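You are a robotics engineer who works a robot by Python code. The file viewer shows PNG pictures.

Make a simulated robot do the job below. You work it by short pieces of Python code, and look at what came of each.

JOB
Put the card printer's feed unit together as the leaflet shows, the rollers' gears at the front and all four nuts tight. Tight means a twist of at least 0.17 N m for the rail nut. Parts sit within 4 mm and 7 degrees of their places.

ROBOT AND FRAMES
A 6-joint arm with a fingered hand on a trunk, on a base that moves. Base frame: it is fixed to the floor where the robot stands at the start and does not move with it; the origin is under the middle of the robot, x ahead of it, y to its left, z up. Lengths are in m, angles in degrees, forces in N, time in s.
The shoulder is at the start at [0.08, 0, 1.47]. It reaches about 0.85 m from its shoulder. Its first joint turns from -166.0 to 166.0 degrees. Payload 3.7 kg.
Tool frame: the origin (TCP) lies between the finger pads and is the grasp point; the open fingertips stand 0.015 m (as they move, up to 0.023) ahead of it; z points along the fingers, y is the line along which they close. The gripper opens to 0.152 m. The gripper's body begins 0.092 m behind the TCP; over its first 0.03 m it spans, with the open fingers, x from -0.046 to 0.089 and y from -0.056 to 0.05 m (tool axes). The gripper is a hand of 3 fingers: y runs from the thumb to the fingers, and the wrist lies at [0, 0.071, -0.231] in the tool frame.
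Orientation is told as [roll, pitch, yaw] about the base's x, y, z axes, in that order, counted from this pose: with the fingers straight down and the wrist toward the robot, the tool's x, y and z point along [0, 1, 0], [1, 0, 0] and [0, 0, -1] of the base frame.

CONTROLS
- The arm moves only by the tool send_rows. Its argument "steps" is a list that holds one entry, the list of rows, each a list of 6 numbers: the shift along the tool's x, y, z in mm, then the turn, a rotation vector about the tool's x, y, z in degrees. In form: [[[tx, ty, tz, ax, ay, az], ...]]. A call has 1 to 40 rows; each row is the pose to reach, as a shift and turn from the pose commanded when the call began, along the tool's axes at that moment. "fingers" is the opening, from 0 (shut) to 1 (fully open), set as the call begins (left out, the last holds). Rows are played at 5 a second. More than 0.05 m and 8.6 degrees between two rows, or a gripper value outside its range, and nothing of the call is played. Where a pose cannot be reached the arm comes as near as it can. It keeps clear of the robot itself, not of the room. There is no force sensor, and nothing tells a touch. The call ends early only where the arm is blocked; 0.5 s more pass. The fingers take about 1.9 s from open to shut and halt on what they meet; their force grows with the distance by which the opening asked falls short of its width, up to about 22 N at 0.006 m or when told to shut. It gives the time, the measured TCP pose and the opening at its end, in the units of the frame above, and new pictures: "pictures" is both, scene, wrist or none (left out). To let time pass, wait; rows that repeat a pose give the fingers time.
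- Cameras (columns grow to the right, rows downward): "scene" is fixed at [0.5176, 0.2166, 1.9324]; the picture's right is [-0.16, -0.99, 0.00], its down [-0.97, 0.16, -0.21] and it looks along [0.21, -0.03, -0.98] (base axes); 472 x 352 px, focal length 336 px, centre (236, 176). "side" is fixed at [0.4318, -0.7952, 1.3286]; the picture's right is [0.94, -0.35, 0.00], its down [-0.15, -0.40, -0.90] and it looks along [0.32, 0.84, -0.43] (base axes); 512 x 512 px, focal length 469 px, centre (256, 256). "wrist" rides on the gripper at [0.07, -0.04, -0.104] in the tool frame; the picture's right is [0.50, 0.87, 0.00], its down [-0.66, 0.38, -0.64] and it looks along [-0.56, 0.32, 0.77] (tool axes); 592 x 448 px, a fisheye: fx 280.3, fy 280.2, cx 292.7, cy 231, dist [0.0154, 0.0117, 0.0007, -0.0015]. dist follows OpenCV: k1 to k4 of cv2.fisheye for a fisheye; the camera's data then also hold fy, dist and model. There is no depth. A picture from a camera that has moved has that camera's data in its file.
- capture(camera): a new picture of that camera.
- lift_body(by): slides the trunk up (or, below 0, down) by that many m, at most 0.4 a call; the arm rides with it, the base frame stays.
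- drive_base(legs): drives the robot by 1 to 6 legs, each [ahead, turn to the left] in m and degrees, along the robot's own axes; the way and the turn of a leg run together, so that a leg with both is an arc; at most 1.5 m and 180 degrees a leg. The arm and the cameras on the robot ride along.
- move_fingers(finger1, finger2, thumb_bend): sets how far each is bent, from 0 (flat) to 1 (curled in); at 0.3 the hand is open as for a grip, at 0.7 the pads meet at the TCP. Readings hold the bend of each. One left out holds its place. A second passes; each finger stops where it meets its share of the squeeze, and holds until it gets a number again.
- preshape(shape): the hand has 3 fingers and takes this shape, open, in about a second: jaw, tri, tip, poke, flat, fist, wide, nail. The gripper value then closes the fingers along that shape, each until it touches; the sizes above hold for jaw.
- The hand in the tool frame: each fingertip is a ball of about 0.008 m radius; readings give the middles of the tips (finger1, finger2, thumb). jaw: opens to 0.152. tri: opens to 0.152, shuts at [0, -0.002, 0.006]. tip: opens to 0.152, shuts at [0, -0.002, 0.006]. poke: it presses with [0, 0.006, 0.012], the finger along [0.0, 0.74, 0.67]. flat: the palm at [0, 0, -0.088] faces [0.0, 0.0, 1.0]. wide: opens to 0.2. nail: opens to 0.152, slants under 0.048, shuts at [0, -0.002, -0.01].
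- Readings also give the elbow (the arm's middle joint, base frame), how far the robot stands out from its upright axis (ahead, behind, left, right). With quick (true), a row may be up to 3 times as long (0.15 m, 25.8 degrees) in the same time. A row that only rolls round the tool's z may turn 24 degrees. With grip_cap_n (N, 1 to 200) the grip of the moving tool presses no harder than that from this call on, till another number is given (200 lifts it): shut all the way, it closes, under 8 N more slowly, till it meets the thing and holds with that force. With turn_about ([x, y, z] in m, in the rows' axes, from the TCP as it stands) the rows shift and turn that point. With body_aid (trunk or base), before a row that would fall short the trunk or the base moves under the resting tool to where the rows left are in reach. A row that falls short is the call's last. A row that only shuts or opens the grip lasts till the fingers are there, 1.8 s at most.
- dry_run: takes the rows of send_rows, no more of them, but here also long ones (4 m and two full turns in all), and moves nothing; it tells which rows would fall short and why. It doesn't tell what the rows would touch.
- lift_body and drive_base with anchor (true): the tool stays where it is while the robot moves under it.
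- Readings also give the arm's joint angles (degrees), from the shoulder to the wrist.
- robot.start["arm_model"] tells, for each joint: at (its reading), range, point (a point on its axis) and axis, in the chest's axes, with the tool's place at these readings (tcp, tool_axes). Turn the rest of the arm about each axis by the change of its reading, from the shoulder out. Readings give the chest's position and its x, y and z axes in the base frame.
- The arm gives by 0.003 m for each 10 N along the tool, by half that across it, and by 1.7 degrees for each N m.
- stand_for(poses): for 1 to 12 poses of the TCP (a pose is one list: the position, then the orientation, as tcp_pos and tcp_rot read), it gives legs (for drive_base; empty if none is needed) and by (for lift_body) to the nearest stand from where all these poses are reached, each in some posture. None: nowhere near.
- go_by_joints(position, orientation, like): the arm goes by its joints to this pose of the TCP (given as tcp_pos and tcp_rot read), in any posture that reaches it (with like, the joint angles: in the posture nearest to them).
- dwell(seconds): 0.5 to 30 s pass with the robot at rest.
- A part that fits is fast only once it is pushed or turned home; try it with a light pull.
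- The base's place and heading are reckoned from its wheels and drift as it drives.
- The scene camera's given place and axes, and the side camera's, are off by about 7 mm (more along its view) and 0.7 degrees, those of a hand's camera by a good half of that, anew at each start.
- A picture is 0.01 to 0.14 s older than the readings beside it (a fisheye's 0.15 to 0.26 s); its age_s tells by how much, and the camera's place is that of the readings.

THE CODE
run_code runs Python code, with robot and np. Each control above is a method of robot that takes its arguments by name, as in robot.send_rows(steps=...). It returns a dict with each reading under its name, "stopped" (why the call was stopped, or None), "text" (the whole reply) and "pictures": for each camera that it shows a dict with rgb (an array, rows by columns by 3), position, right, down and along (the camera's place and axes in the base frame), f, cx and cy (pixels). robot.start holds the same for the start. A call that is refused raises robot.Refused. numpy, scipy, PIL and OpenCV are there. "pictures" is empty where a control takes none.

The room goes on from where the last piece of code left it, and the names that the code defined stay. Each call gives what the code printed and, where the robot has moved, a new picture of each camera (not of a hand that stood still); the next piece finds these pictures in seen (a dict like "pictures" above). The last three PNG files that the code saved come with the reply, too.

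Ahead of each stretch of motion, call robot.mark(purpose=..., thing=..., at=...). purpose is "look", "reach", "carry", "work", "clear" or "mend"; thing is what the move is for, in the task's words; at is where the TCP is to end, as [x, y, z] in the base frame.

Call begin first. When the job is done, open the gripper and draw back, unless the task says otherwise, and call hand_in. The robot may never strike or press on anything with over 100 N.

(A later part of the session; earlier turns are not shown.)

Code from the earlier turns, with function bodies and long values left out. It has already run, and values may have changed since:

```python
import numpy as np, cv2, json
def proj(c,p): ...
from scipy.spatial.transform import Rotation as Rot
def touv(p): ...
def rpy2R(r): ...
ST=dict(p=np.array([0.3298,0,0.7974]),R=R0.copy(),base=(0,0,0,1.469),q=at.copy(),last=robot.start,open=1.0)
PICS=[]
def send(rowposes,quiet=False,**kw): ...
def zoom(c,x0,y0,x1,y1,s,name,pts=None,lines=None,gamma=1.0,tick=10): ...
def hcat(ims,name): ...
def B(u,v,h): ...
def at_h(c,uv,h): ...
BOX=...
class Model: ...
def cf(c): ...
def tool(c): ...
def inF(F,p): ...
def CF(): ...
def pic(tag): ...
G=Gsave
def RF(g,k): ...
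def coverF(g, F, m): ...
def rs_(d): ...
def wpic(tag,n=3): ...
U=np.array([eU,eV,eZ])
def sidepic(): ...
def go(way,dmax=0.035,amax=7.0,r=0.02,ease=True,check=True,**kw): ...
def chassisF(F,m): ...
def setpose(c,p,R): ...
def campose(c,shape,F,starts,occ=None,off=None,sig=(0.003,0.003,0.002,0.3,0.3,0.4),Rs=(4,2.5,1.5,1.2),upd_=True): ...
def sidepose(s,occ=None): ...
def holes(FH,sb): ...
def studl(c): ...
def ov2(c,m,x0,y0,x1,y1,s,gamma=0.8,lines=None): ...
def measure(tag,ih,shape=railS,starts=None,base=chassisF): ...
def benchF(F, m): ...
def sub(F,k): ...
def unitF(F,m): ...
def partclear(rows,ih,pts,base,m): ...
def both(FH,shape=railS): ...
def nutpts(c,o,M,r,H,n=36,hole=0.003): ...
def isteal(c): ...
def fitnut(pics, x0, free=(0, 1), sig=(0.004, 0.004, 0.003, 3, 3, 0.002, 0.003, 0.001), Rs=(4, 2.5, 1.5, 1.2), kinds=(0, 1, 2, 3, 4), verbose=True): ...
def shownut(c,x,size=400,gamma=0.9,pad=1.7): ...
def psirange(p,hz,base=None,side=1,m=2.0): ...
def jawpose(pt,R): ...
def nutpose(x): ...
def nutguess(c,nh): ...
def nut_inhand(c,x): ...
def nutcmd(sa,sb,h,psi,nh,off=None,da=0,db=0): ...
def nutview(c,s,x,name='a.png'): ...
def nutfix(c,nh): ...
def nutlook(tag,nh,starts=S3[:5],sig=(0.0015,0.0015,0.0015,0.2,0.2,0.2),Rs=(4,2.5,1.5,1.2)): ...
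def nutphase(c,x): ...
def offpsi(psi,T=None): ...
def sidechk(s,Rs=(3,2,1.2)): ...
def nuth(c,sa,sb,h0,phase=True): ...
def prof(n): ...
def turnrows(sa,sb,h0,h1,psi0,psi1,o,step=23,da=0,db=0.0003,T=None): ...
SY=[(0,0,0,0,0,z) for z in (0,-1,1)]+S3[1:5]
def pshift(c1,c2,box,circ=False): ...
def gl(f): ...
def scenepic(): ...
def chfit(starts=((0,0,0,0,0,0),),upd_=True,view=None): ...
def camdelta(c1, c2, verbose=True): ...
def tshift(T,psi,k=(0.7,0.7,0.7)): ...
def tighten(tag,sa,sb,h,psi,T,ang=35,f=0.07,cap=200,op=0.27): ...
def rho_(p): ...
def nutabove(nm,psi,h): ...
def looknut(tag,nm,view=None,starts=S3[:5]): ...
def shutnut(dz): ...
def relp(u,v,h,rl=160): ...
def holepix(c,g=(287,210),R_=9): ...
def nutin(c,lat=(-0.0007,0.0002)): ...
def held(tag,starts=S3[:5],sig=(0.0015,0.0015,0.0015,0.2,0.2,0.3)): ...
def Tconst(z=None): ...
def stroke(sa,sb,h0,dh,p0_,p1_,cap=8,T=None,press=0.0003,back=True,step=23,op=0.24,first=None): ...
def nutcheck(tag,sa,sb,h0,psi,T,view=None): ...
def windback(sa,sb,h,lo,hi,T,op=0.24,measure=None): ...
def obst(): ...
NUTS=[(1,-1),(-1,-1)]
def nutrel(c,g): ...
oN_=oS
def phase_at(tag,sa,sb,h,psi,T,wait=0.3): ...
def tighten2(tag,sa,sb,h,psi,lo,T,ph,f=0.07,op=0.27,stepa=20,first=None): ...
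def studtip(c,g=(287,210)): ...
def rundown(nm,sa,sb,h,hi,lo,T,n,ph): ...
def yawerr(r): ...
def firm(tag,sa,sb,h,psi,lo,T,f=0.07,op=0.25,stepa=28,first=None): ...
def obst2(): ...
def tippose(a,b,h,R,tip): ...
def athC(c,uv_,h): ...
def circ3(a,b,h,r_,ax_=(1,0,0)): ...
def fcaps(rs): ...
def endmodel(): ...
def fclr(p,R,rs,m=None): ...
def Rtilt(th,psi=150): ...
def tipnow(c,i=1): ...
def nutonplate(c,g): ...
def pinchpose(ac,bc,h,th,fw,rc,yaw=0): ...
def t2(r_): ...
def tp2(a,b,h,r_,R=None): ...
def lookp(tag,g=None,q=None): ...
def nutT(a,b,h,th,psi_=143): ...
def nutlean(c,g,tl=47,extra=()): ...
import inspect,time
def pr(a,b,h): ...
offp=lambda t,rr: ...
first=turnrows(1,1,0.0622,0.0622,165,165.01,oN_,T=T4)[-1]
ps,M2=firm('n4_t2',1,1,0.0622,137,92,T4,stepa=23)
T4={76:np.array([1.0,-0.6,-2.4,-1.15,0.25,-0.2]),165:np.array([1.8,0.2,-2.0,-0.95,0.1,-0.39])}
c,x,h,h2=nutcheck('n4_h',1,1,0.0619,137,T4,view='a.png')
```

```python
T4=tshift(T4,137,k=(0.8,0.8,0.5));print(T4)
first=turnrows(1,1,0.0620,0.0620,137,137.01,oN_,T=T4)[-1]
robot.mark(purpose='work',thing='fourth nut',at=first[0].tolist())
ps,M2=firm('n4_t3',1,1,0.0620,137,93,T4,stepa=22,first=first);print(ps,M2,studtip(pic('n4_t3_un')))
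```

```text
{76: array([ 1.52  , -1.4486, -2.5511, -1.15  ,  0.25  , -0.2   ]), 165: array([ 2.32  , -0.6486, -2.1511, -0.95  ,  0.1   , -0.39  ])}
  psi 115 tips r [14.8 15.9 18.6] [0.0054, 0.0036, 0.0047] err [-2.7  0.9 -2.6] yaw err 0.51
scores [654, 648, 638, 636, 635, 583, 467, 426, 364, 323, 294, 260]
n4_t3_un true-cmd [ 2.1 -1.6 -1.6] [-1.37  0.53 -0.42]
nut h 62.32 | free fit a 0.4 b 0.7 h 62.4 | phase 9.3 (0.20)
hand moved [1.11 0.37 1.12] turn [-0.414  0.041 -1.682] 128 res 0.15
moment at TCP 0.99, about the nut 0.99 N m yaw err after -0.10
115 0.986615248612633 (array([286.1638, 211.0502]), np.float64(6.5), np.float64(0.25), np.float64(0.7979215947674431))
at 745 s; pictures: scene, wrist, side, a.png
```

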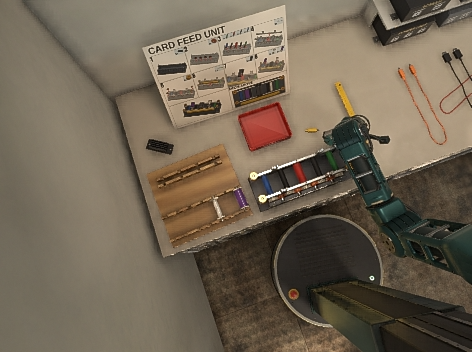

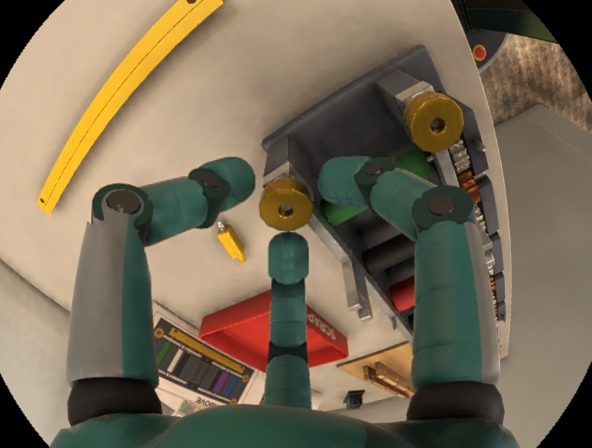

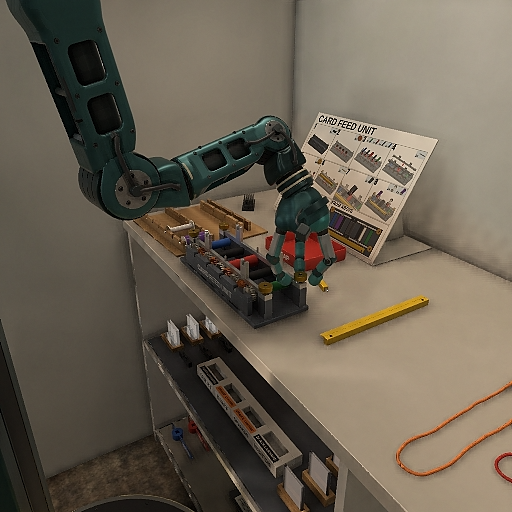

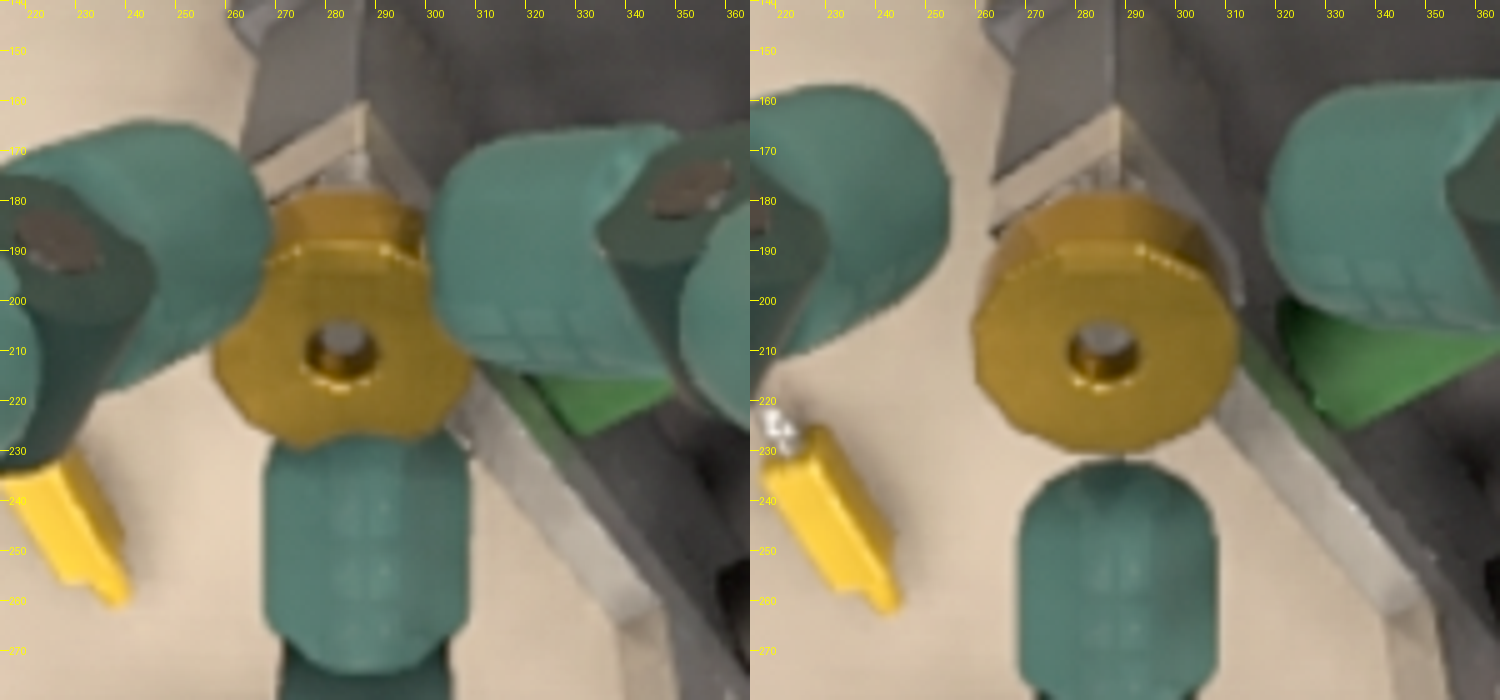

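```python
NUTS.append((1,1));print(NUTS)
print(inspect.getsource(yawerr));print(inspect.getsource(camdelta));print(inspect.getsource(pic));print(type(PICS))
tags=[k for k in (PICS if isinstance(PICS,dict) else [p['tag'] for p in PICS])]
ld=[t for t in tags if t.endswith('_ld')];print(ld)
for t in ld:
    c1=pic(t);c2=pic(t[:-3]+'_un')
    if c2 is None: continue
    setpose(c1,*tool(c2));y=camdelta(c1,c2);p_,R_=tool(c2)
    e=[np.degrees(Rot.from_matrix(rpy2R(k['last']['tcp_rot'])@k['cR'].T).as_rotvec())[2] for k in (c1,c2)]
    print(t,'t',c1['last']['time_s'],'move in tool',(R_.T@y[:3]).round(2),'yaw',round(y[5],2),'read',np.round(e,2),(inF(CF(),p_)*1000).round(0))
```

```text
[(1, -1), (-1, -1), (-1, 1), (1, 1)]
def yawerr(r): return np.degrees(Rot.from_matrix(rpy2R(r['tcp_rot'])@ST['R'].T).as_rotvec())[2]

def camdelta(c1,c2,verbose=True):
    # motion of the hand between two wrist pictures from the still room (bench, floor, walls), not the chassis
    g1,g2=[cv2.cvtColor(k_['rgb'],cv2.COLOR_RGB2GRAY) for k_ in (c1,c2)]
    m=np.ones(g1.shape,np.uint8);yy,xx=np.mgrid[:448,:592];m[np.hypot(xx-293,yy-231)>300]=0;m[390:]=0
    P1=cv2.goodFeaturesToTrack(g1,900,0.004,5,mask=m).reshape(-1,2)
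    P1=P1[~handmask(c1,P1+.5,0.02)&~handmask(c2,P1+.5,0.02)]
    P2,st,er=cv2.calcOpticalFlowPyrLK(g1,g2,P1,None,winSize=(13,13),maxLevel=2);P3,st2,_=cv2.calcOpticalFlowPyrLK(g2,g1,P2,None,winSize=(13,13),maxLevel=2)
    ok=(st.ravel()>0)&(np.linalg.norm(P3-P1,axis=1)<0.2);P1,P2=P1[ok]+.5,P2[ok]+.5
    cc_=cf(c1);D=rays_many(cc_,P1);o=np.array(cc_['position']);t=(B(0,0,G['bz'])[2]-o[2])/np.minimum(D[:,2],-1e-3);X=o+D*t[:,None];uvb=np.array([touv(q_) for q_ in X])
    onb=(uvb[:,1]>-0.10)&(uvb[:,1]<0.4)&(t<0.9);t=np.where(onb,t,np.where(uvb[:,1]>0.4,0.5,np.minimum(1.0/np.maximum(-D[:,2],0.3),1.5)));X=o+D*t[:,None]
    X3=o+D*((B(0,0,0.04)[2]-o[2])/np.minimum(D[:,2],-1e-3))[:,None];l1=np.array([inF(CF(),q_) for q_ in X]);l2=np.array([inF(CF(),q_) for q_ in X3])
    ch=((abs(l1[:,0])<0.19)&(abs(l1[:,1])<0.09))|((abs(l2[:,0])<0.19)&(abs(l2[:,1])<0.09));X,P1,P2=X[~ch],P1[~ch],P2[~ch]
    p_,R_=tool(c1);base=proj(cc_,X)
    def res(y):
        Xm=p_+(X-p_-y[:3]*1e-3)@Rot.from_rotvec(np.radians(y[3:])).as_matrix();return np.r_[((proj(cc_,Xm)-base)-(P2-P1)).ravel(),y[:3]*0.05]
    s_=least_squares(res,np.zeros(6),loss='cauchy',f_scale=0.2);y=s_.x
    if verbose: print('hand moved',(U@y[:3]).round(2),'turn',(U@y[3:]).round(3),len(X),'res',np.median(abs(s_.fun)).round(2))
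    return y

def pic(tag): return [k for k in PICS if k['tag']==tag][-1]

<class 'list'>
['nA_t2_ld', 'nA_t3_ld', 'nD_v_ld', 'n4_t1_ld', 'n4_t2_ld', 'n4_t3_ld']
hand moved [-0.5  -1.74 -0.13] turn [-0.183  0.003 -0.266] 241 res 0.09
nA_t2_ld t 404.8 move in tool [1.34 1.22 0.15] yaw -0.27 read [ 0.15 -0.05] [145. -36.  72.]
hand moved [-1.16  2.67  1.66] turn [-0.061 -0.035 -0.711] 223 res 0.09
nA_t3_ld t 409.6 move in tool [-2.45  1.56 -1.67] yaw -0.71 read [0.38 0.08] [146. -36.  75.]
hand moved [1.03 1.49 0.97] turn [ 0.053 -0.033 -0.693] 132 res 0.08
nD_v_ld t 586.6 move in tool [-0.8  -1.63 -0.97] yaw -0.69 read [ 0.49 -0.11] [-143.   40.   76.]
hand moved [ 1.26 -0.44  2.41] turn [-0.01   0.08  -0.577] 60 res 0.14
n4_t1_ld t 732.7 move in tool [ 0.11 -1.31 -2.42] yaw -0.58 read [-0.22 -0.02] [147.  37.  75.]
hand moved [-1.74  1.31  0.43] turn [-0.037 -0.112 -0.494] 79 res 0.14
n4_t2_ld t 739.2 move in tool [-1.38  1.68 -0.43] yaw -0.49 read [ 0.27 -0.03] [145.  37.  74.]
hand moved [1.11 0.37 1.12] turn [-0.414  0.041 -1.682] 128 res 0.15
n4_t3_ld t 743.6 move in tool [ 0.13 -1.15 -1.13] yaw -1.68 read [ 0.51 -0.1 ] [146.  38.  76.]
at 745 s; pictures: none, as the robot has not moved
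```

```python
def psiof(R): 
    y_=U@R[:,1];return np.degrees(np.arctan2(-y_[0],y_[1]))
for k in PICS:
    t=k['last']['time_s']
    if 255<t<600 and k.get('model'):
        q=inF(CF(),k['cp'])*1000
        if abs(abs(q[0])-145)<12 and abs(abs(q[1])-38)<12 and q[2]<82:
            tr=np.hypot(*np.array(k['last']['fingertips'])[:,:2].T)*1000
            e=np.degrees(Rot.from_matrix(rpy2R(k['last']['tcp_rot'])@k['cR'].T).as_rotvec())[2]
            print(k['tag'],round(t,1),int(np.sign(q[0])),int(np.sign(q[1])),'psi %.0f'%psiof(k['cR']),'r',tr.round(0).astype(int).tolist(),'e %.2f'%e,'P' if 'd' in k else '')
```

```text
nA_b 300.9 1 -1 psi 163 r [18, 19, 17] e -0.34 P
nA_c 301.8 1 -1 psi 163 r [18, 19, 17] e -0.34 P
nA_d 302.6 1 -1 psi 163 r [18, 19, 17] e -0.34 P
nA_t1 305.0 1 -1 psi 82 r [18, 18, 18] e -0.12 P
nA_t1b 305.0 1 -1 psi 82 r [18, 18, 18] e -0.12 P
nA_r1 307.4 1 -1 psi 163 r [27, 27, 26] e -0.02 P
nA_r2 312.2 1 -1 psi 164 r [26, 27, 26] e 0.18 P
nA5 327.1 1 -1 psi 164 r [26, 26, 27] e 0.09 P
nA_pull 329.0 1 -1 psi 164 r [19, 17, 19] e -0.12 P
nA11 358.3 1 -1 psi 165 r [26, 25, 27] e 0.28 P
sk1 360.5 1 -1 psi 80 r [19, 16, 18] e -0.42 P
sk2 365.6 1 -1 psi 80 r [20, 16, 15] e -0.12 P
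sk3 370.9 1 -1 psi 80 r [22, 15, 16] e -0.22 P
sk4 376.1 1 -1 psi 80 r [24, 12, 17] e 0.08 P
sk5 381.5 1 -1 psi 80 r [24, 11, 16] e -0.02 P
sk6 387.1 1 -1 psi 80 r [25, 9, 13] e -0.42 P
sk7 392.5 1 -1 psi 80 r [24, 10, 14] e 0.28 P
nA18 395.0 1 -1 psi 165 r [26, 25, 26] e 0.09 P
nA18b 395.0 1 -1 psi 165 r [26, 25, 26] e 0.09 P
nA_cen 396.3 1 -1 psi 165 r [26, 27, 26] e -0.02 P
nA_cen2 396.3 1 -1 psi 165 r [26, 27, 26] e -0.02 P
nA_cen3 396.8 1 -1 psi 165 r [26, 27, 26] e -0.02 P
nA_cen4 396.8 1 -1 psi 165 r [26, 27, 26] e -0.02 P
nA_tight 398.9 1 -1 psi 137 r [7, 12, 26] e 0.38 P
nA_tight1 398.9 1 -1 psi 137 r [7, 12, 26] e 0.38 P
nA_tight2 399.8 1 -1 psi 137 r [9, 15, 28] e 0.18 
nA_tight3 400.9 1 -1 psi 137 r [34, 33, 34] e 0.08 P
nA_t2_ld 404.8 1 -1 psi 117 r [18, 15, 16] e 0.15 P
nA_t2_un 406.0 1 -1 psi 117 r [28, 27, 29] e -0.05 P
nA_t3_ld 409.6 1 -1 psi 81 r [16, 18, 16] e 0.38 P
nA_t3_un 411.0 1 -1 psi 81 r [30, 27, 29] e 0.08 P
nB_c 424.7 -1 -1 psi -147 r [18, 18, 18] e -0.38 P
sk8 427.0 -1 -1 psi 117 r [18, 18, 18] e -0.11 P
nB1 429.6 -1 -1 psi -146 r [26, 26, 26] e -0.01 P
sk9 432.3 -1 -1 psi 116 r [18, 18, 18] e -0.25 
sk10 437.6 -1 -1 psi 116 r [17, 17, 18] e -0.05 
sk11 442.8 -1 -1 psi 116 r [17, 18, 18] e -0.05 
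sk12 448.3 -1 -1 psi 116 r [19, 18, 18] e -0.45 
sk13 453.6 -1 -1 psi 116 r [17, 18, 18] e -0.15 
nB6 456.2 -1 -1 psi -145 r [26, 26, 26] e 0.15 P
sk14 458.4 -1 -1 psi 115 r [18, 18, 18] e -0.31 
sk15 463.8 -1 -1 psi 115 r [18, 18, 17] e -0.41 
sk16 469.1 -1 -1 psi 115 r [17, 18, 18] e -0.31 
nB_16 471.7 -1 -1 psi -146 r [27, 27, 26] e 0.28 P
sk17 474.4 -1 -1 psi 115 r [19, 18, 18] e -0.31 
nB_17 477.1 -1 -1 psi -146 r [25, 27, 26] e 0.29 P
sk18 479.5 -1 -1 psi 115 r [18, 18, 17] e -0.41 
nB_18 482.8 -1 -1 psi -146 r [26, 28, 26] e -0.01 P
nB_t_1 486.1 -1 -1 psi -166 r [16, 17, 19] e 0.28 P
nB_t_2 487.4 -1 -1 psi 174 r [16, 17, 17] e -0.12 P
nB_t_3 488.7 -1 -1 psi 154 r [16, 17, 17] e -0.11 P
nB_t_4 490.0 -1 -1 psi 134 r [16, 17, 17] e -0.11 P
nB_t_5 491.3 -1 -1 psi 113 r [16, 17, 17] e 0.19 P
wb 493.1 -1 -1 psi 113 r [27, 27, 26] e -0.21 P
nB_w 494.7 -1 -1 psi -146 r [27, 27, 27] e -0.32 P
nB_u_1 497.4 -1 -1 psi -166 r [14, 11, 22] e 1.09 P
nB_u_un 498.7 -1 -1 psi -166 r [27, 31, 29] e -0.02 P
nD_c 514.4 -1 1 psi -155 r [19, 15, 17] e 0.08 P
nD1 520.0 -1 1 psi -155 r [26, 26, 25] e 0.18 P
sk19 522.1 -1 1 psi 79 r [16, 18, 18] e -0.21 P
sk20 527.6 -1 1 psi 79 r [18, 18, 17] e -0.21 P
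sk21 533.2 -1 1 psi 79 r [16, 17, 19] e -0.31 P
sk22 538.8 -1 1 psi 79 r [17, 19, 18] e -0.11 P
nD5 541.7 -1 1 psi -155 r [26, 26, 26] e 0.09 P
nD5b 541.7 -1 1 psi -155 r [26, 26, 26] e 0.09 P
sk23 543.6 -1 1 psi 98 r [18, 14, 21] e 0.29 P
nD_23 546.3 -1 1 psi -155 r [26, 26, 27] e -0.02 P
nD6 546.3 -1 1 psi -155 r [26, 26, 27] e -0.02 P
nD_t_1 548.0 -1 1 psi -175 r [18, 16, 19] e 0.08 P
nD_t_2 549.0 -1 1 psi 165 r [18, 16, 19] e 0.09 P
nD_t_3 550.4 -1 1 psi 145 r [16, 18, 19] e -0.01 P
nD_t_4 551.7 -1 1 psi 125 r [16, 17, 17] e -0.11 P
nD_t_5 553.0 -1 1 psi 105 r [18, 15, 18] e -0.01 P
nD_t_un 554.5 -1 1 psi 105 r [28, 29, 28] e -0.01 P
sk24 559.1 -1 1 psi 98 r [18, 18, 18] e -0.21 
sk25 564.8 -1 1 psi 98 r [19, 16, 18] e -0.41 
sk26 569.8 -1 1 psi 98 r [19, 13, 19] e -0.11 
nD_26 572.4 -1 1 psi -154 r [26, 27, 27] e -0.22 P
nD9 572.4 -1 1 psi -154 r [26, 27, 27] e -0.22 P
nD_u_1 574.0 -1 1 psi -175 r [16, 16, 18] e -0.04 P
nD_u_2 575.0 -1 1 psi 165 r [16, 16, 18] e 0.03 P
nD_u_3 576.0 -1 1 psi 145 r [16, 18, 18] e 0.09 P
nD_u_4 577.2 -1 1 psi 125 r [16, 18, 18] e 0.19 P
nD_u_un 578.6 -1 1 psi 125 r [28, 29, 28] e 0.19 P
nD_v_ld 586.6 -1 1 psi 119 r [17, 17, 18] e 0.49 P
nD_v_un 588.4 -1 1 psi 119 r [28, 27, 27] e -0.11 P
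at 745 s; pictures: none, as the robot has not moved
```

```python
def ph_of(tag,h=0.0618):
    k=pic(tag);cc_=cf(k);g=holepix(k,holepix(k,(287,211),12));X=at_h(cc_,g,h+0.0093+G['dz'])
    x=fitnut([k],[X[0],X[1],h+G['dz']],free=(0,1,2),Rs=(2.5,1.5,1.2),sig=(0.002,0.002,0.002,2,2,0,0,0),verbose=False);p,a=nutphase(k,x)
    print(tag,'psi %.0f'%psiof(k['cR']),'phase %.1f (%.2f)'%(p,a),'stud',np.round(studtip(k)[1:],2));return k
ims=[]
for t in ['nA11','nA18','nA18b','nA_cen2','nA_cen4','nA_tight3','nA_t2_un','nA_t3_un','nB_18','wb','nB_w','nB_u_un','nD_26','nD9','nD_u_un','nD_v_un','n4_38','n4_t1_un','n4_g','n4_t2_un','n4_h','n4_t3_un']:
    k=ph_of(t)
rowsI=[['nA18','nA_cen4','nA_tight3','nA_t2_ld','nA_t2_un','nA_t3_ld','nA_t3_un'],['nD9','nD_u_1','nD_u_4','nD_u_un','nD_v_ld','nD_v_un','nB_u_un']]
for i,rw in enumerate(rowsI): hcat([zoom(pic(t),252,172,322,242,3.6,None,gamma=0.7,tick=0) for t in rw],'ab'[i]+'.png')
```

```text
nA11 psi 165 phase 2.7 (0.09) stud [ 4.75 -0.25  0.68]
nA18 psi 165 phase 17.7 (0.23) stud [5.75 3.25 0.95]
nA18b psi 165 phase 29.5 (0.28) stud [5.25 2.75 0.96]
nA_cen2 psi 165 phase 7.3 (0.10) stud [5.75 0.5  0.78]
nA_cen4 psi 165 phase 11.5 (0.15) stud [5.5  0.25 0.75]
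nA_tight3 psi 137 phase 11.0 (0.17) stud [7.  0.5 0.8]
nA_t2_un psi 117 phase 11.0 (0.18) stud [7.   0.25 0.81]
nA_t3_un psi 81 phase 2.1 (0.17) stud [5.25 0.   0.72]
nB_18 psi -146 phase 10.9 (0.09) stud [ 4.5  -0.25  0.7 ]
wb psi 113 phase 6.3 (0.12) stud [5.5 0.5 0.8]
nB_w psi -146 phase 4.7 (0.19) stud [6.25 0.5  0.78]
nB_u_un psi -166 phase 28.2 (0.16) stud [ 4.5  -0.25  0.73]
nD_26 psi -154 phase 20.4 (0.08) stud [5.5  0.25 0.68]
nD9 psi -154 phase 16.0 (0.14) stud [5.5  0.25 0.69]
nD_u_un psi 125 phase 26.1 (0.12) stud [ 5.5  -0.25  0.8 ]
nD_v_un psi 119 phase 9.4 (0.13) stud [5.25 0.   0.76]
n4_38 psi 165 phase 25.8 (0.12) stud [ 4.5  -0.25  0.65]
n4_t1_un psi 76 phase 7.9 (0.15) stud [ 4.5  -0.25  0.8 ]
n4_g psi 137 phase 8.1 (0.16) stud [6.25 0.5  0.75]
n4_t2_un psi 92 phase 13.4 (0.17) stud [ 5.75 -0.25  0.8 ]
n4_h psi 137 phase 13.7 (0.14) stud [6.25 0.25 0.82]
n4_t3_un psi 115 phase 9.3 (0.20) stud [6.5  0.25 0.8 ]
at 745 s; pictures: a.png, b.png
```

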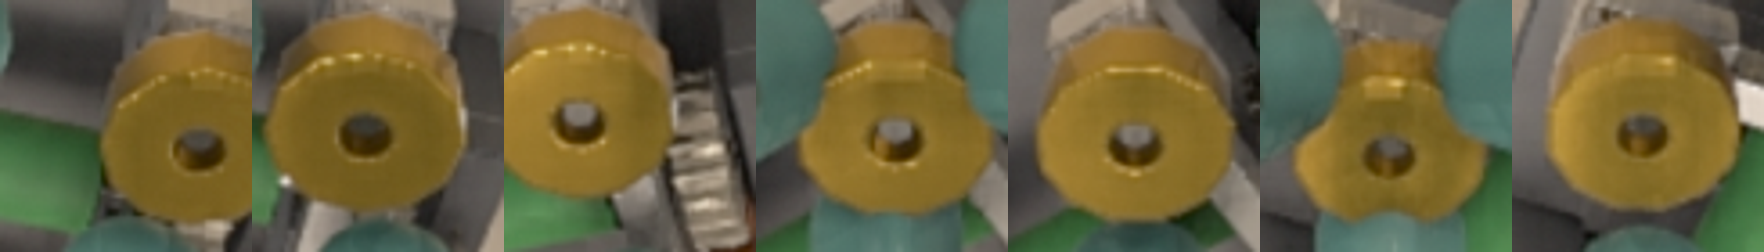

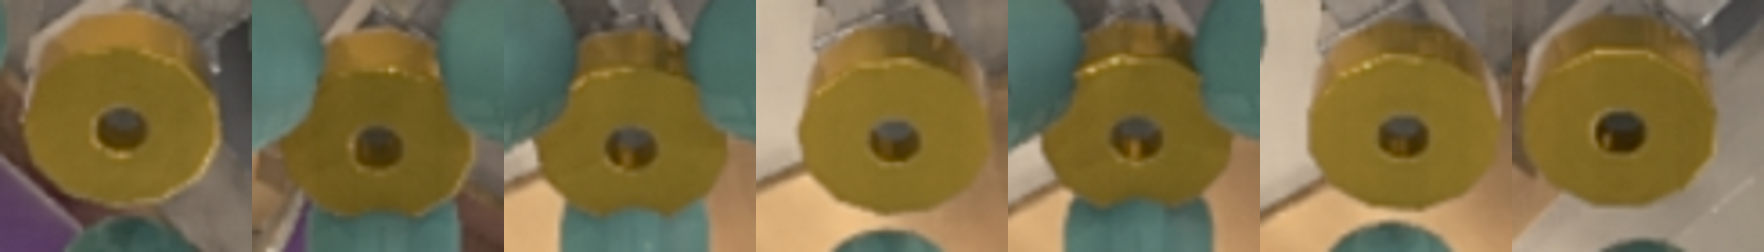

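```python
ims=[]
for t in ['fo_b','n4_t2_un','n4_t3_un','nA_t3_un','nB_u_un']:
    k=pic(t);sa=1 if t[:2]!='nB' else -1
    P_=np.array([CF()(sa*0.112,-0.0612,h) for h in (0.0472,0.0572)]);uv=proj(cf(k),P_);m_=uv.mean(0).astype(int);print(t,uv.round(1).tolist())
    ims.append(zoom(k,m_[0]-22,m_[1]-22,m_[0]+22,m_[1]+22,8,None,pts=uv,gamma=0.7))
hcat(ims,'a.png')
```

```text
fo_b [[371.9, 365.3], [374.1, 379.4]]
n4_t2_un [[460.4, 69.7], [471.6, 73.8]]
n4_t3_un [[473.1, 139.8], [482.7, 147.7]]
nA_t3_un [[366.9, 163.9], [371.5, 173.1]]
nB_u_un [[362.0, 172.7], [366.0, 182.6]]
at 745 s; pictures: a.png
```

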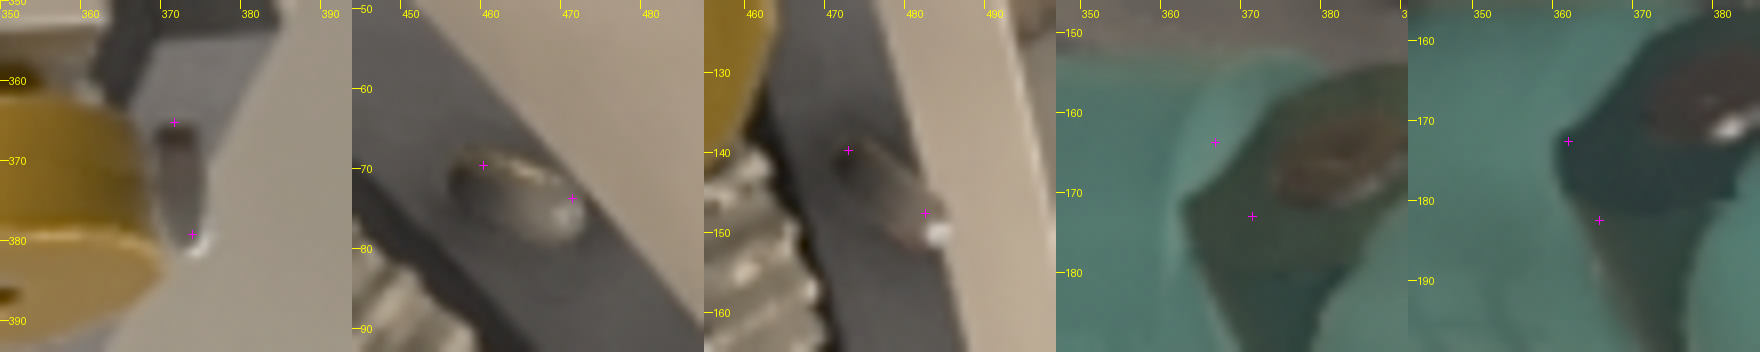

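```python
for k in PICS:
    t=k['last']['time_s']
    if 150<t<300 and k.get('model'):
        print(k['tag'],round(t,1),k['last']['opening'],k['last']['fingertips'],(touv(k['cp'])*1000).round(0),'psi %.0f'%psiof(k['cR']))
print([ (k['tag'],k['last']['time_s']) for k in PICS if not k.get('model')][:60] if any(not k.get('model') for k in PICS) else '')
```

```text
green_over 150.3 0.015 [[0.0071, 0.005, 0.0085], [-0.007, 0.0049, 0.007], [0.0004, -0.0243, 0.008]] [118.  -1.  78.] psi -90
green_a 151.6 0.015 [[0.0071, 0.005, 0.0085], [-0.007, 0.0049, 0.007], [0.0004, -0.0243, 0.008]] [117.  -0.  64.] psi -90
green_b 152.9 0.0158 [[0.0092, 0.0048, 0.0064], [-0.0093, 0.0051, 0.0058], [0.0, -0.0241, 0.0064]] [118.  -0.  56.] psi -90
green_done 155.5 0.0254 [[0.0131, 0.0079, 0.0063], [-0.0137, 0.0074, 0.0062], [-0.0003, -0.0314, 0.0054]] [101.  -0. 100.] psi -92
black_low 159.6 0.0255 [[0.0131, 0.0079, 0.0063], [-0.0137, 0.0074, 0.0062], [-0.0003, -0.0314, 0.0054]] [-429.  -23.   52.] psi -87
black_down 161.0 0.0255 [[0.0131, 0.0079, 0.0063], [-0.0125, 0.0082, 0.006], [-0.0003, -0.0314, 0.0054]] [-432.  -22.   28.] psi -87
black_lift 163.9 0.0158 [[0.0091, 0.0052, 0.0065], [-0.0104, 0.0065, 0.0061], [-0.0001, -0.0245, 0.0065]] [-432.  -22.   62.] psi -87
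black_over 168.6 0.0157 [[0.0091, 0.0052, 0.0065], [-0.0092, 0.0053, 0.0061], [-0.0001, -0.0245, 0.0065]] [63.  1. 77.] psi -90
black_a 169.9 0.0157 [[0.0091, 0.0052, 0.0065], [-0.0092, 0.0053, 0.0061], [-0.0001, -0.0245, 0.0065]] [63. -1. 63.] psi -90
black_b 171.2 0.0165 [[0.01, 0.006, 0.0053], [-0.0096, 0.0063, 0.007], [-0.0001, -0.0245, 0.0065]] [64. -0. 54.] psi -90
black2_done 173.8 0.0298 [[0.0144, 0.007, 0.0059], [-0.0127, 0.0074, 0.0065], [0.0002, -0.0351, 0.0065]] [52. -0. 99.] psi -93
red_low 176.5 0.0299 [[0.0144, 0.007, 0.0059], [-0.0134, 0.0085, 0.0057], [0.0002, -0.0351, 0.0065]] [-230.  -13.   60.] psi -87
red_down 178.1 0.03 [[0.0133, 0.0079, 0.0059], [-0.013, 0.008, 0.0056], [0.0002, -0.0351, 0.0065]] [-231.  -13.   36.] psi -87
red_lift 181.3 0.0206 [[0.0115, 0.0062, 0.0084], [-0.0101, 0.0054, 0.0083], [-0.0001, -0.0287, 0.0073]] [-231.  -13.   69.] psi -87
red_over 184.2 0.0205 [[0.0115, 0.0062, 0.0084], [-0.0101, 0.0054, 0.0083], [-0.0001, -0.0287, 0.0073]] [10. -1. 80.] psi -90
red_a 185.4 0.0205 [[0.0115, 0.0062, 0.0084], [-0.0101, 0.0054, 0.0083], [-0.0001, -0.0287, 0.0073]] [10. -2. 66.] psi -90
red_b 186.6 0.0205 [[0.0115, 0.0062, 0.0084], [-0.0101, 0.0054, 0.0083], [-0.0001, -0.0287, 0.0073]] [10. -2. 56.] psi -90
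red_done 189.4 0.0347 [[0.0166, 0.0097, 0.0068], [-0.0165, 0.0099, 0.0058], [0.0, -0.0368, 0.0063]] [ 10.  -2. 114.] psi -90
standB 217.6 0.0347 [[0.0166, 0.0097, 0.0068], [-0.0165, 0.0099, 0.0058], [0.0, -0.0368, 0.0063]] [ 10.  -2. 114.] psi -90
r1_high 223.8 0.0296 [[0.02, 0.0127, -0.01], [-0.0203, 0.0119, -0.0099], [-0.0001, -0.0222, -0.0097]] [204. 274. 295.] psi 90
r1_high 223.8 0.0296 [[0.02, 0.0127, -0.01], [-0.0203, 0.0119, -0.0099], [-0.0001, -0.0222, -0.0097]] [204. 274. 295.] psi 90
r1_low 227.7 0.0296 [[0.02, 0.0127, -0.01], [-0.0203, 0.0119, -0.0099], [-0.0001, -0.0222, -0.0097]] [204. 274.  32.] psi 90
r1_down 229.9 0.0296 [[0.02, 0.0127, -0.01], [-0.0203, 0.0119, -0.0099], [-0.0001, -0.0222, -0.0097]] [197. 280.  -1.] psi 90
r1_touch 231.0 0.0299 [[0.02, 0.0127, -0.01], [-0.0203, 0.0119, -0.0099], [-0.0001, -0.0222, -0.0097]] [197. 280.  -4.] psi 90
r1_shut 231.7 0.0179 [[0.014, 0.0074, -0.0105], [-0.0156, 0.0089, -0.0099], [0.0, -0.0169, -0.0102]] [197. 280.  -4.] psi 90
r1_lift 233.2 0.005 [[0.0071, 0.0048, -0.0126], [-0.005, 0.0039, -0.0139], [0.0002, -0.0129, -0.0093]] [197. 280.  16.] psi 90
r1_back 235.0 0.0037 [[0.0071, 0.0048, -0.0126], [-0.006, 0.0029, -0.0125], [0.0008, -0.012, -0.0081]] [185. 267.   5.] psi 91
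r1_back2 236.0 0.0037 [[0.0071, 0.0048, -0.0126], [-0.006, 0.0029, -0.0125], [0.0, -0.013, -0.008]] [180. 267.   3.] psi 91
r1_back3 237.9 0.0031 [[0.0071, 0.0048, -0.0126], [-0.006, 0.0029, -0.0125], [-0.0002, -0.0122, -0.0081]] [178. 253.   3.] psi 91
r1_flat 239.6 0.0223 [[0.0172, 0.0097, -0.01], [-0.0181, 0.0092, -0.0095], [0.0005, -0.0195, -0.0091]] [178. 253.   6.] psi 91
r1b_down 241.4 0.0283 [[0.0202, 0.0126, -0.0097], [-0.0207, 0.0127, -0.0097], [0.0005, -0.0231, -0.0087]] [176. 229.  -1.] psi 86
r1b_touch 242.3 0.0281 [[0.0202, 0.0126, -0.0097], [-0.0207, 0.0127, -0.0097], [0.0005, -0.0231, -0.0087]] [176. 229.  -4.] psi 86
r1b_shut 244.8 0.0118 [[0.0099, 0.0057, -0.0107], [-0.0098, 0.0058, -0.0119], [-0.0004, -0.0153, -0.01]] [176. 229.  -4.] psi 86
r1b_lift 245.8 0.0106 [[0.0099, 0.0057, -0.0107], [-0.0112, 0.0055, -0.011], [-0.0001, -0.0139, -0.0101]] [176. 229.   2.] psi 86
r1c_shut 248.7 0.008 [[0.0079, 0.0041, -0.0118], [-0.0077, 0.0045, -0.0097], [-0.0002, -0.0145, -0.0102]] [177. 229.  -4.] psi 86
r1c_lift 249.8 0.0075 [[0.0081, 0.0042, -0.0114], [-0.0077, 0.0045, -0.0097], [-0.0002, -0.0145, -0.0102]] [177. 229.   3.] psi 86
r1_over 256.9 0.0074 [[0.0082, 0.0043, -0.0121], [-0.0077, 0.0045, -0.0097], [-0.0002, -0.0145, -0.0102]] [-4. 33. 78.] psi -179
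r1_a 257.9 0.0074 [[0.0082, 0.0043, -0.0121], [-0.0077, 0.0045, -0.0097], [-0.0002, -0.0145, -0.0102]] [-4. 31. 69.] psi -179
r1_b 259.0 0.0072 [[0.0082, 0.0043, -0.0121], [-0.0077, 0.0045, -0.0097], [-0.0002, -0.0145, -0.0102]] [-4. 32. 64.] psi -179
r1_c 260.2 0.0072 [[0.0082, 0.0043, -0.0121], [-0.0077, 0.0045, -0.0097], [-0.0002, -0.0145, -0.0102]] [-4. 32. 51.] psi -179
r1_done 261.6 0.0298 [[0.0203, 0.0121, -0.0103], [-0.0195, 0.0121, -0.0101], [-0.0001, -0.0238, -0.0099]] [-4. 32. 51.] psi -179
r2_low 265.8 0.03 [[0.0203, 0.0121, -0.0103], [-0.0195, 0.0121, -0.0101], [0.0004, -0.0233, -0.0104]] [338. 147.  22.] psi 67
r2_down 267.2 0.0301 [[0.0203, 0.0121, -0.0103], [-0.0195, 0.0121, -0.0101], [0.0004, -0.0233, -0.0104]] [339. 149.  -4.] psi 67
r2_shut 269.7 0.0094 [[0.0083, 0.0053, -0.0116], [-0.0072, 0.0041, -0.01], [-0.0007, -0.0148, -0.0105]] [339. 149.  -5.] psi 67
r2_lift 270.8 0.009 [[0.0083, 0.0053, -0.0116], [-0.0062, 0.0037, -0.011], [-0.0007, -0.0148, -0.0105]] [339. 149.   3.] psi 67
r2_over 277.5 0.0081 [[0.0078, 0.0049, -0.0117], [-0.0065, 0.0038, -0.0095], [-0.0007, -0.0148, -0.0105]] [ -5. -44.  77.] psi -179
r2_a 278.8 0.0081 [[0.0078, 0.0049, -0.0117], [-0.0065, 0.0038, -0.0095], [-0.0007, -0.0148, -0.0105]] [ -5. -44.  72.] psi -179
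r2_a2 279.8 0.0074 [[0.0078, 0.0049, -0.0117], [-0.0065, 0.0038, -0.0095], [-0.0007, -0.0148, -0.0105]] [ -4. -44.  70.] psi -179
r2_b 280.9 0.0074 [[0.0073, 0.0042, -0.0108], [-0.0065, 0.0038, -0.0095], [-0.0007, -0.0148, -0.0105]] [ -4. -44.  65.] psi -179
r2_c 281.7 0.0074 [[0.0073, 0.0042, -0.0108], [-0.0065, 0.0038, -0.0095], [-0.0007, -0.0148, -0.0105]] [ -4. -44.  63.] psi -179
r2_d 283.2 0.0074 [[0.0073, 0.0042, -0.0108], [-0.0065, 0.0038, -0.0095], [-0.0007, -0.0148, -0.0105]] [ -4. -44.  55.] psi -179
r2_done 284.5 0.0295 [[0.02, 0.0123, -0.0098], [-0.0203, 0.0129, -0.0099], [-0.0001, -0.0242, -0.0094]] [ -4. -44.  55.] psi -179
nA_low 290.5 0.0389 [[0.0238, 0.0139, 0.0064], [-0.0245, 0.0139, 0.0059], [-0.0007, -0.0277, 0.0063]] [193. -24.  41.] psi 90
nA_down 292.2 0.039 [[0.0238, 0.0139, 0.0064], [-0.0245, 0.0139, 0.0059], [-0.0007, -0.0277, 0.0063]] [194. -21.  13.] psi 90
nA_lift 295.1 0.0203 [[0.0162, 0.0086, 0.0063], [-0.0161, 0.0092, 0.0057], [0.0012, -0.0169, 0.006]] [194. -21.  25.] psi 90
nA_over 298.4 0.0204 [[0.0162, 0.0086, 0.0063], [-0.0161, 0.0092, 0.0057], [0.0012, -0.0169, 0.006]] [143. -36.  88.] psi 162
nA_a 299.8 0.0203 [[0.0162, 0.0086, 0.0063], [-0.0161, 0.0092, 0.0057], [0.0012, -0.0169, 0.006]] [145. -36.  83.] psi 163
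[('side1', 13.0)]
at 745 s; pictures: none, as the robot has not moved
```

```python
print({k:round(float(G[k]),4) for k in G if k[0]=='r' and not k[1].isdigit()})
hcat([zoom(pic(t),200,140,380,320,3.2,None,gamma=0.75) for t in ('r2_down','r2_shut','r2_d')],'a.png')
s=sidepic();c=wpic('cv_0');campose(c,benchF,CF(),SY,sig=(0.002,0.002,0.0015,0.2,0.2,0.7))
hcat([ov2(s,coverF(G,RF(G,'cv_'),Model()),310,285,440,355,7),ov2(c,coverF(G,RF(G,'cv_'),Model()),20,0,240,230,3)],'b.png')
zoom(s,312,320,362,352,22,'c.png',gamma=0.8)
```

```text
{'ru': -0.2407, 'rv': 0.1378, 'rth': 2.8619, 'rp': 0.06, 're': 0.0192, 'rg': 0.007, 'rt': 0.0077, 'rh': 0.026, 'rH': 0.0093, 'rpa': 0.011, 'rpb': 0.008, 'rbw': 0.0032, 'rbo': 0.0, 'rhr': 0.0033}
scores [643, 640, 638, 636, 612, 572, 549]
cv_0 true-cmd [ 2.2 -1.7 -1.6] [-1.38  0.6  -0.41]
at 745 s; pictures: a.png, b.png, c.png
```

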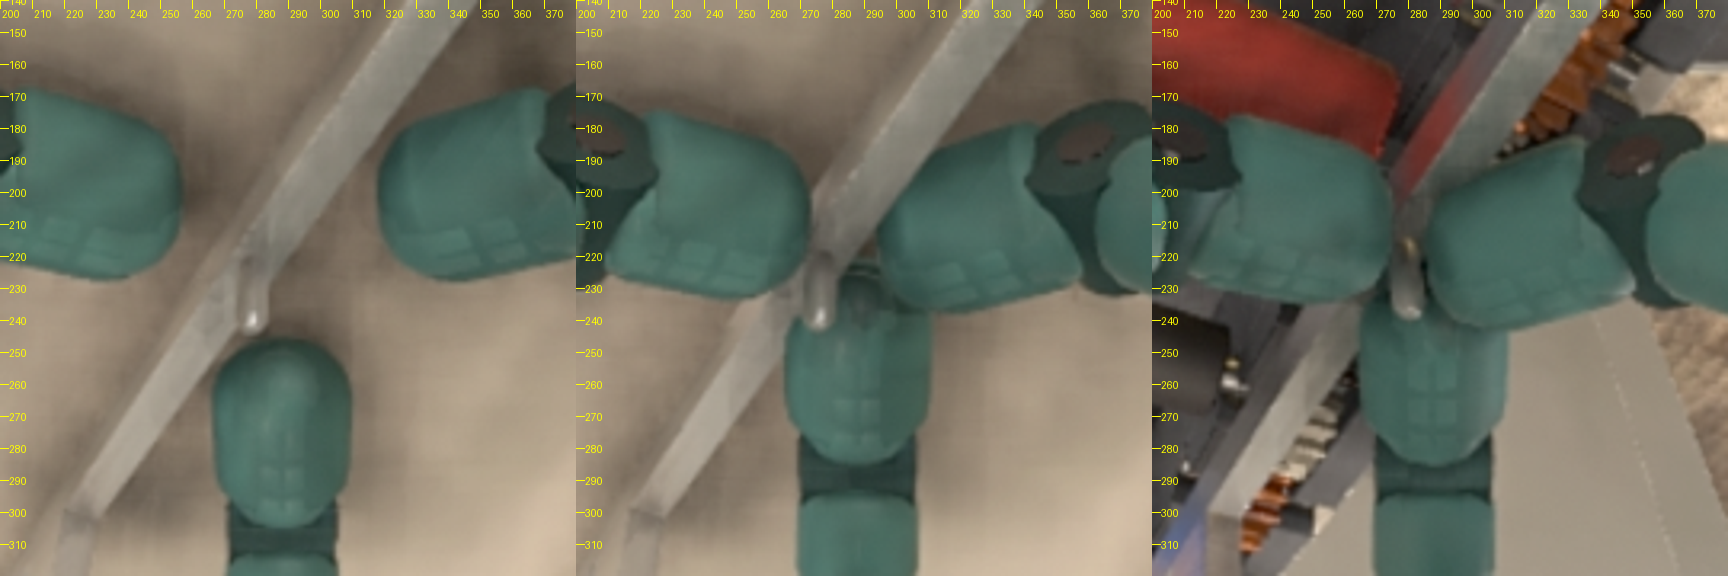

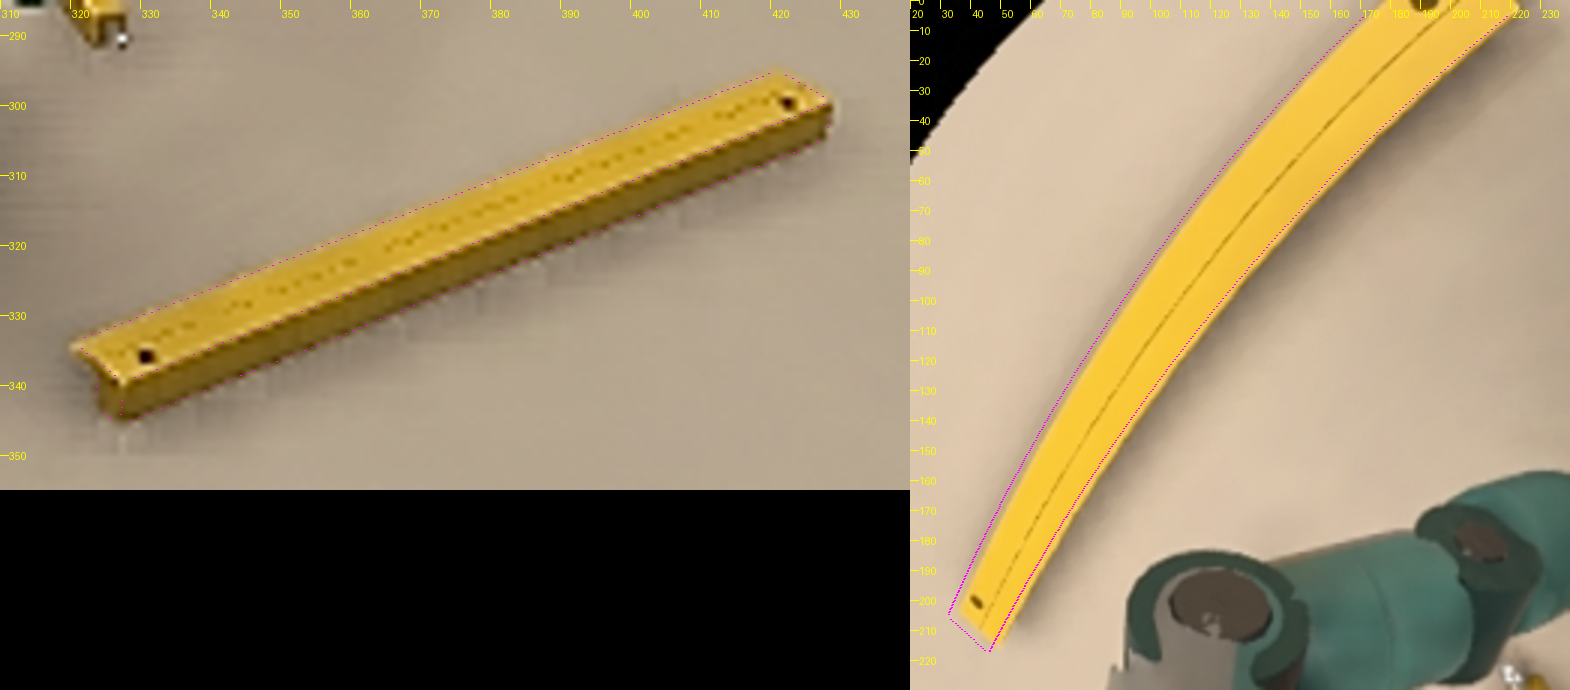

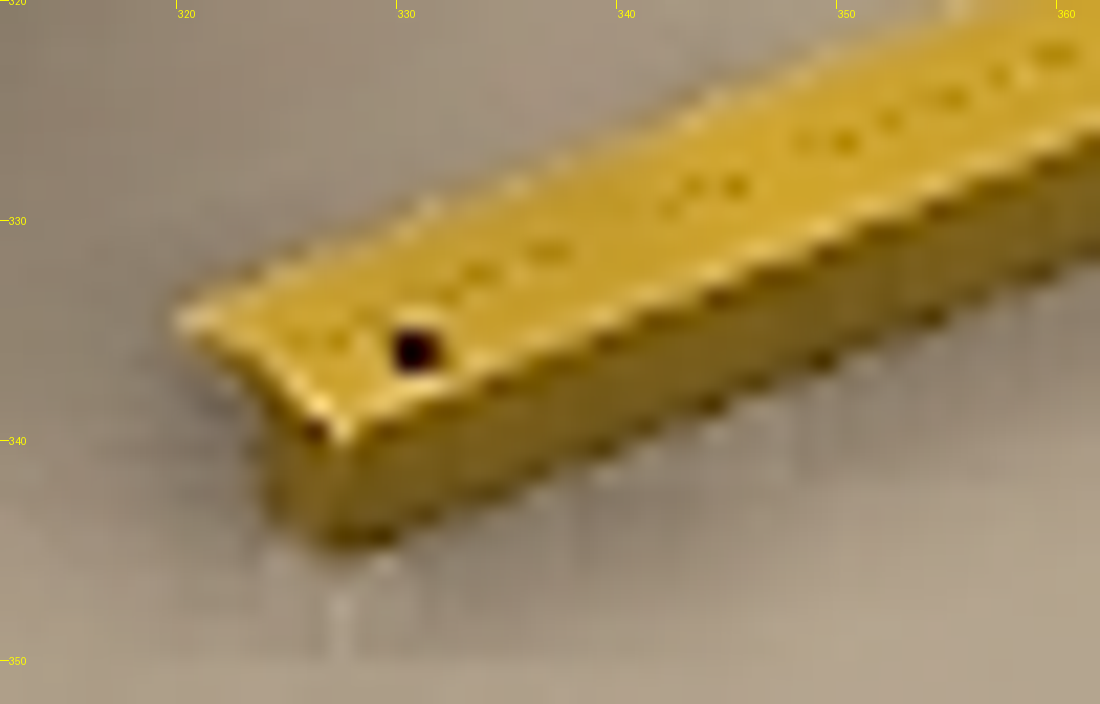

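```python
PH=B(-0.39,0.24,0.005);L_=[]
for k in PICS:
    if k.get('model') and 'd' in k:
        cc_=cf(k);uv=proj(cc_,PH[None])[0];d=np.linalg.norm(np.array(cc_['position'])-PH)
        if 30<uv[0]<560 and 20<uv[1]<400 and (PH-np.array(cc_['position']))@np.array(cc_['along'])>0 and d<0.45: L_.append((d,k['tag'],uv))
L_.sort(key=lambda x:x[0]);print([(round(d,3),t,uv.round().tolist()) for d,t,uv in L_[:30]])
sc=scenepic();s=sidepic();uv=proj(cf(sc),PH[None])[0].astype(int);uv2=proj(cf(s),PH[None])[0].astype(int)
hcat([zoom(sc,uv[0]-25,uv[1]-25,uv[0]+25,uv[1]+25,12,None,gamma=0.5),zoom(s,uv2[0]-25,uv2[1]-25,uv2[0]+25,uv2[1]+25,12,None,gamma=0.5)],'a.png')
```

```text
[(np.float64(0.199), 'idl2_sq', [82.0, 94.0]), (np.float64(0.227), 'nail_lift2', [69.0, 25.0]), (np.float64(0.236), 'idl1_pinch', [32.0, 165.0]), (np.float64(0.236), 'idl1_down', [31.0, 166.0]), (np.float64(0.243), 'idl1_lift', [41.0, 157.0]), (np.float64(0.249), 'idl_low', [46.0, 152.0]), (np.float64(0.313), 'idl_high', [80.0, 128.0]), (np.float64(0.403), 'nD_t_2', [86.0, 297.0]), (np.float64(0.404), 'nD_u_2', [86.0, 296.0]), (np.float64(0.415), 'sk21', [411.0, 345.0]), (np.float64(0.417), 'sk19', [403.0, 343.0]), (np.float64(0.417), 'sk22', [411.0, 345.0]), (np.float64(0.418), 'nD_u_3', [155.0, 336.0]), (np.float64(0.419), 'nD_t_3', [159.0, 339.0]), (np.float64(0.423), 'sk20', [401.0, 344.0]), (np.float64(0.423), 'sk23', [335.0, 357.0]), (np.float64(0.426), 'nD_u_4', [234.0, 359.0]), (np.float64(0.426), 'nD_u_un', [235.0, 358.0]), (np.float64(0.426), 'nD_t_5', [310.0, 362.0]), (np.float64(0.427), 'nD_v_un', [259.0, 360.0]), (np.float64(0.427), 'nD_v_ld', [259.0, 360.0]), (np.float64(0.427), 'nD_t_4', [233.0, 357.0]), (np.float64(0.429), 'nD_t_un', [308.0, 362.0])]
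at 745 s; pictures: a.png
```

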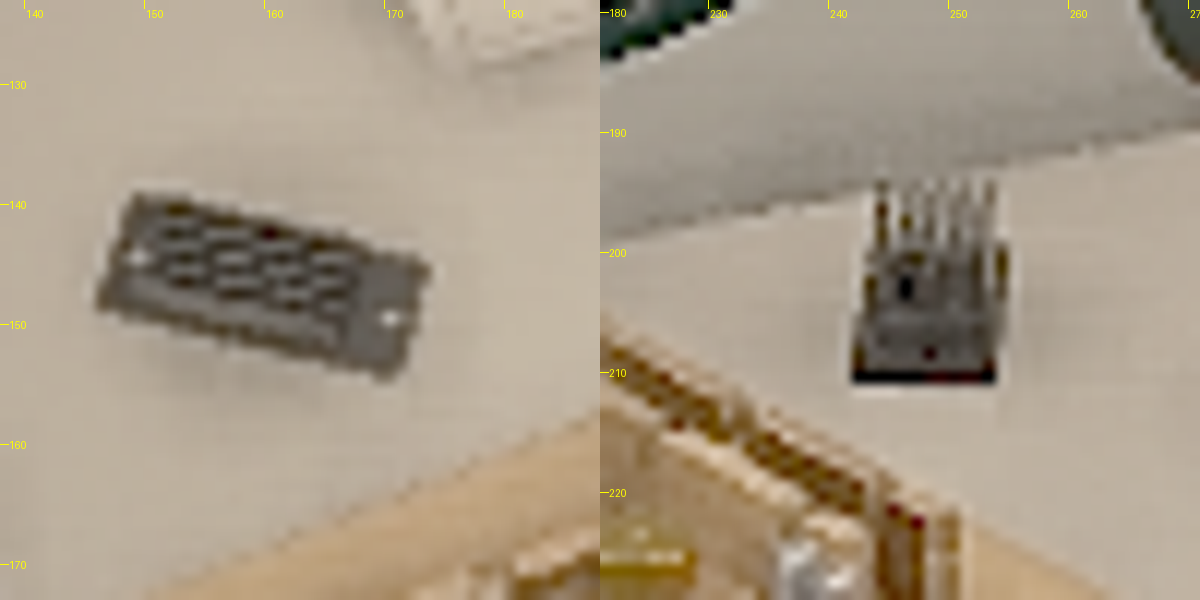

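```python
ims=[]
for t in ('idl2_sq','nail_lift2','idl_low','idl_high'):
    k=pic(t);uv=proj(cf(k),PH[None])[0].astype(int);h_=70 if t!='idl_high' else 45;x0=max(uv[0]-h_,0);y0=max(uv[1]-h_,0);ims.append(zoom(k,x0,y0,x0+2*h_,y0+2*h_,450/(2*h_),None,gamma=0.5))
hcat(ims,'a.png')
print(BOX)
import os;print([f for f in os.listdir('.') if f.endswith('png')])
```

```text
{'bench': ([-0.485, -0.1, -0.9], [1, 0.49, 0]), 'wall': ([-1, -2, -1], [-0.492, 2, 2]), 'back': ([-1, 0.49, -1], [2, 1, 2]), 'chassis': ([-0.16, -0.069, 0], [0.16, 0.049, 0.068]), 'rack': ([-0.475, -0.07, 0], [-0.185, 0.04, 0.042]), 'irack': ([-0.445, 0.11, 0], [-0.22, 0.155, 0.037]), 'head': ([-0.43, 0.21, 0], [-0.345, 0.275, 0.04]), 'tray': ([-0.121, 0.128, 0], [0.032, 0.262, 0.025]), 'boxes': ([0.42, 0.33, 0], [1, 0.49, 0.2]), 'railB': ([-0.086, 0.034, 0], [0.086, 0.042, 0.091]), 'cover': ([0.242, 0.015, 0], [0.262, 0.263, 0.008]), 'railF': ([-0.086, -0.042, 0], [0.086, -0.034, 0.091])}
['a.png', 'c.png', 'b.png']
at 745 s; pictures: a.png
```

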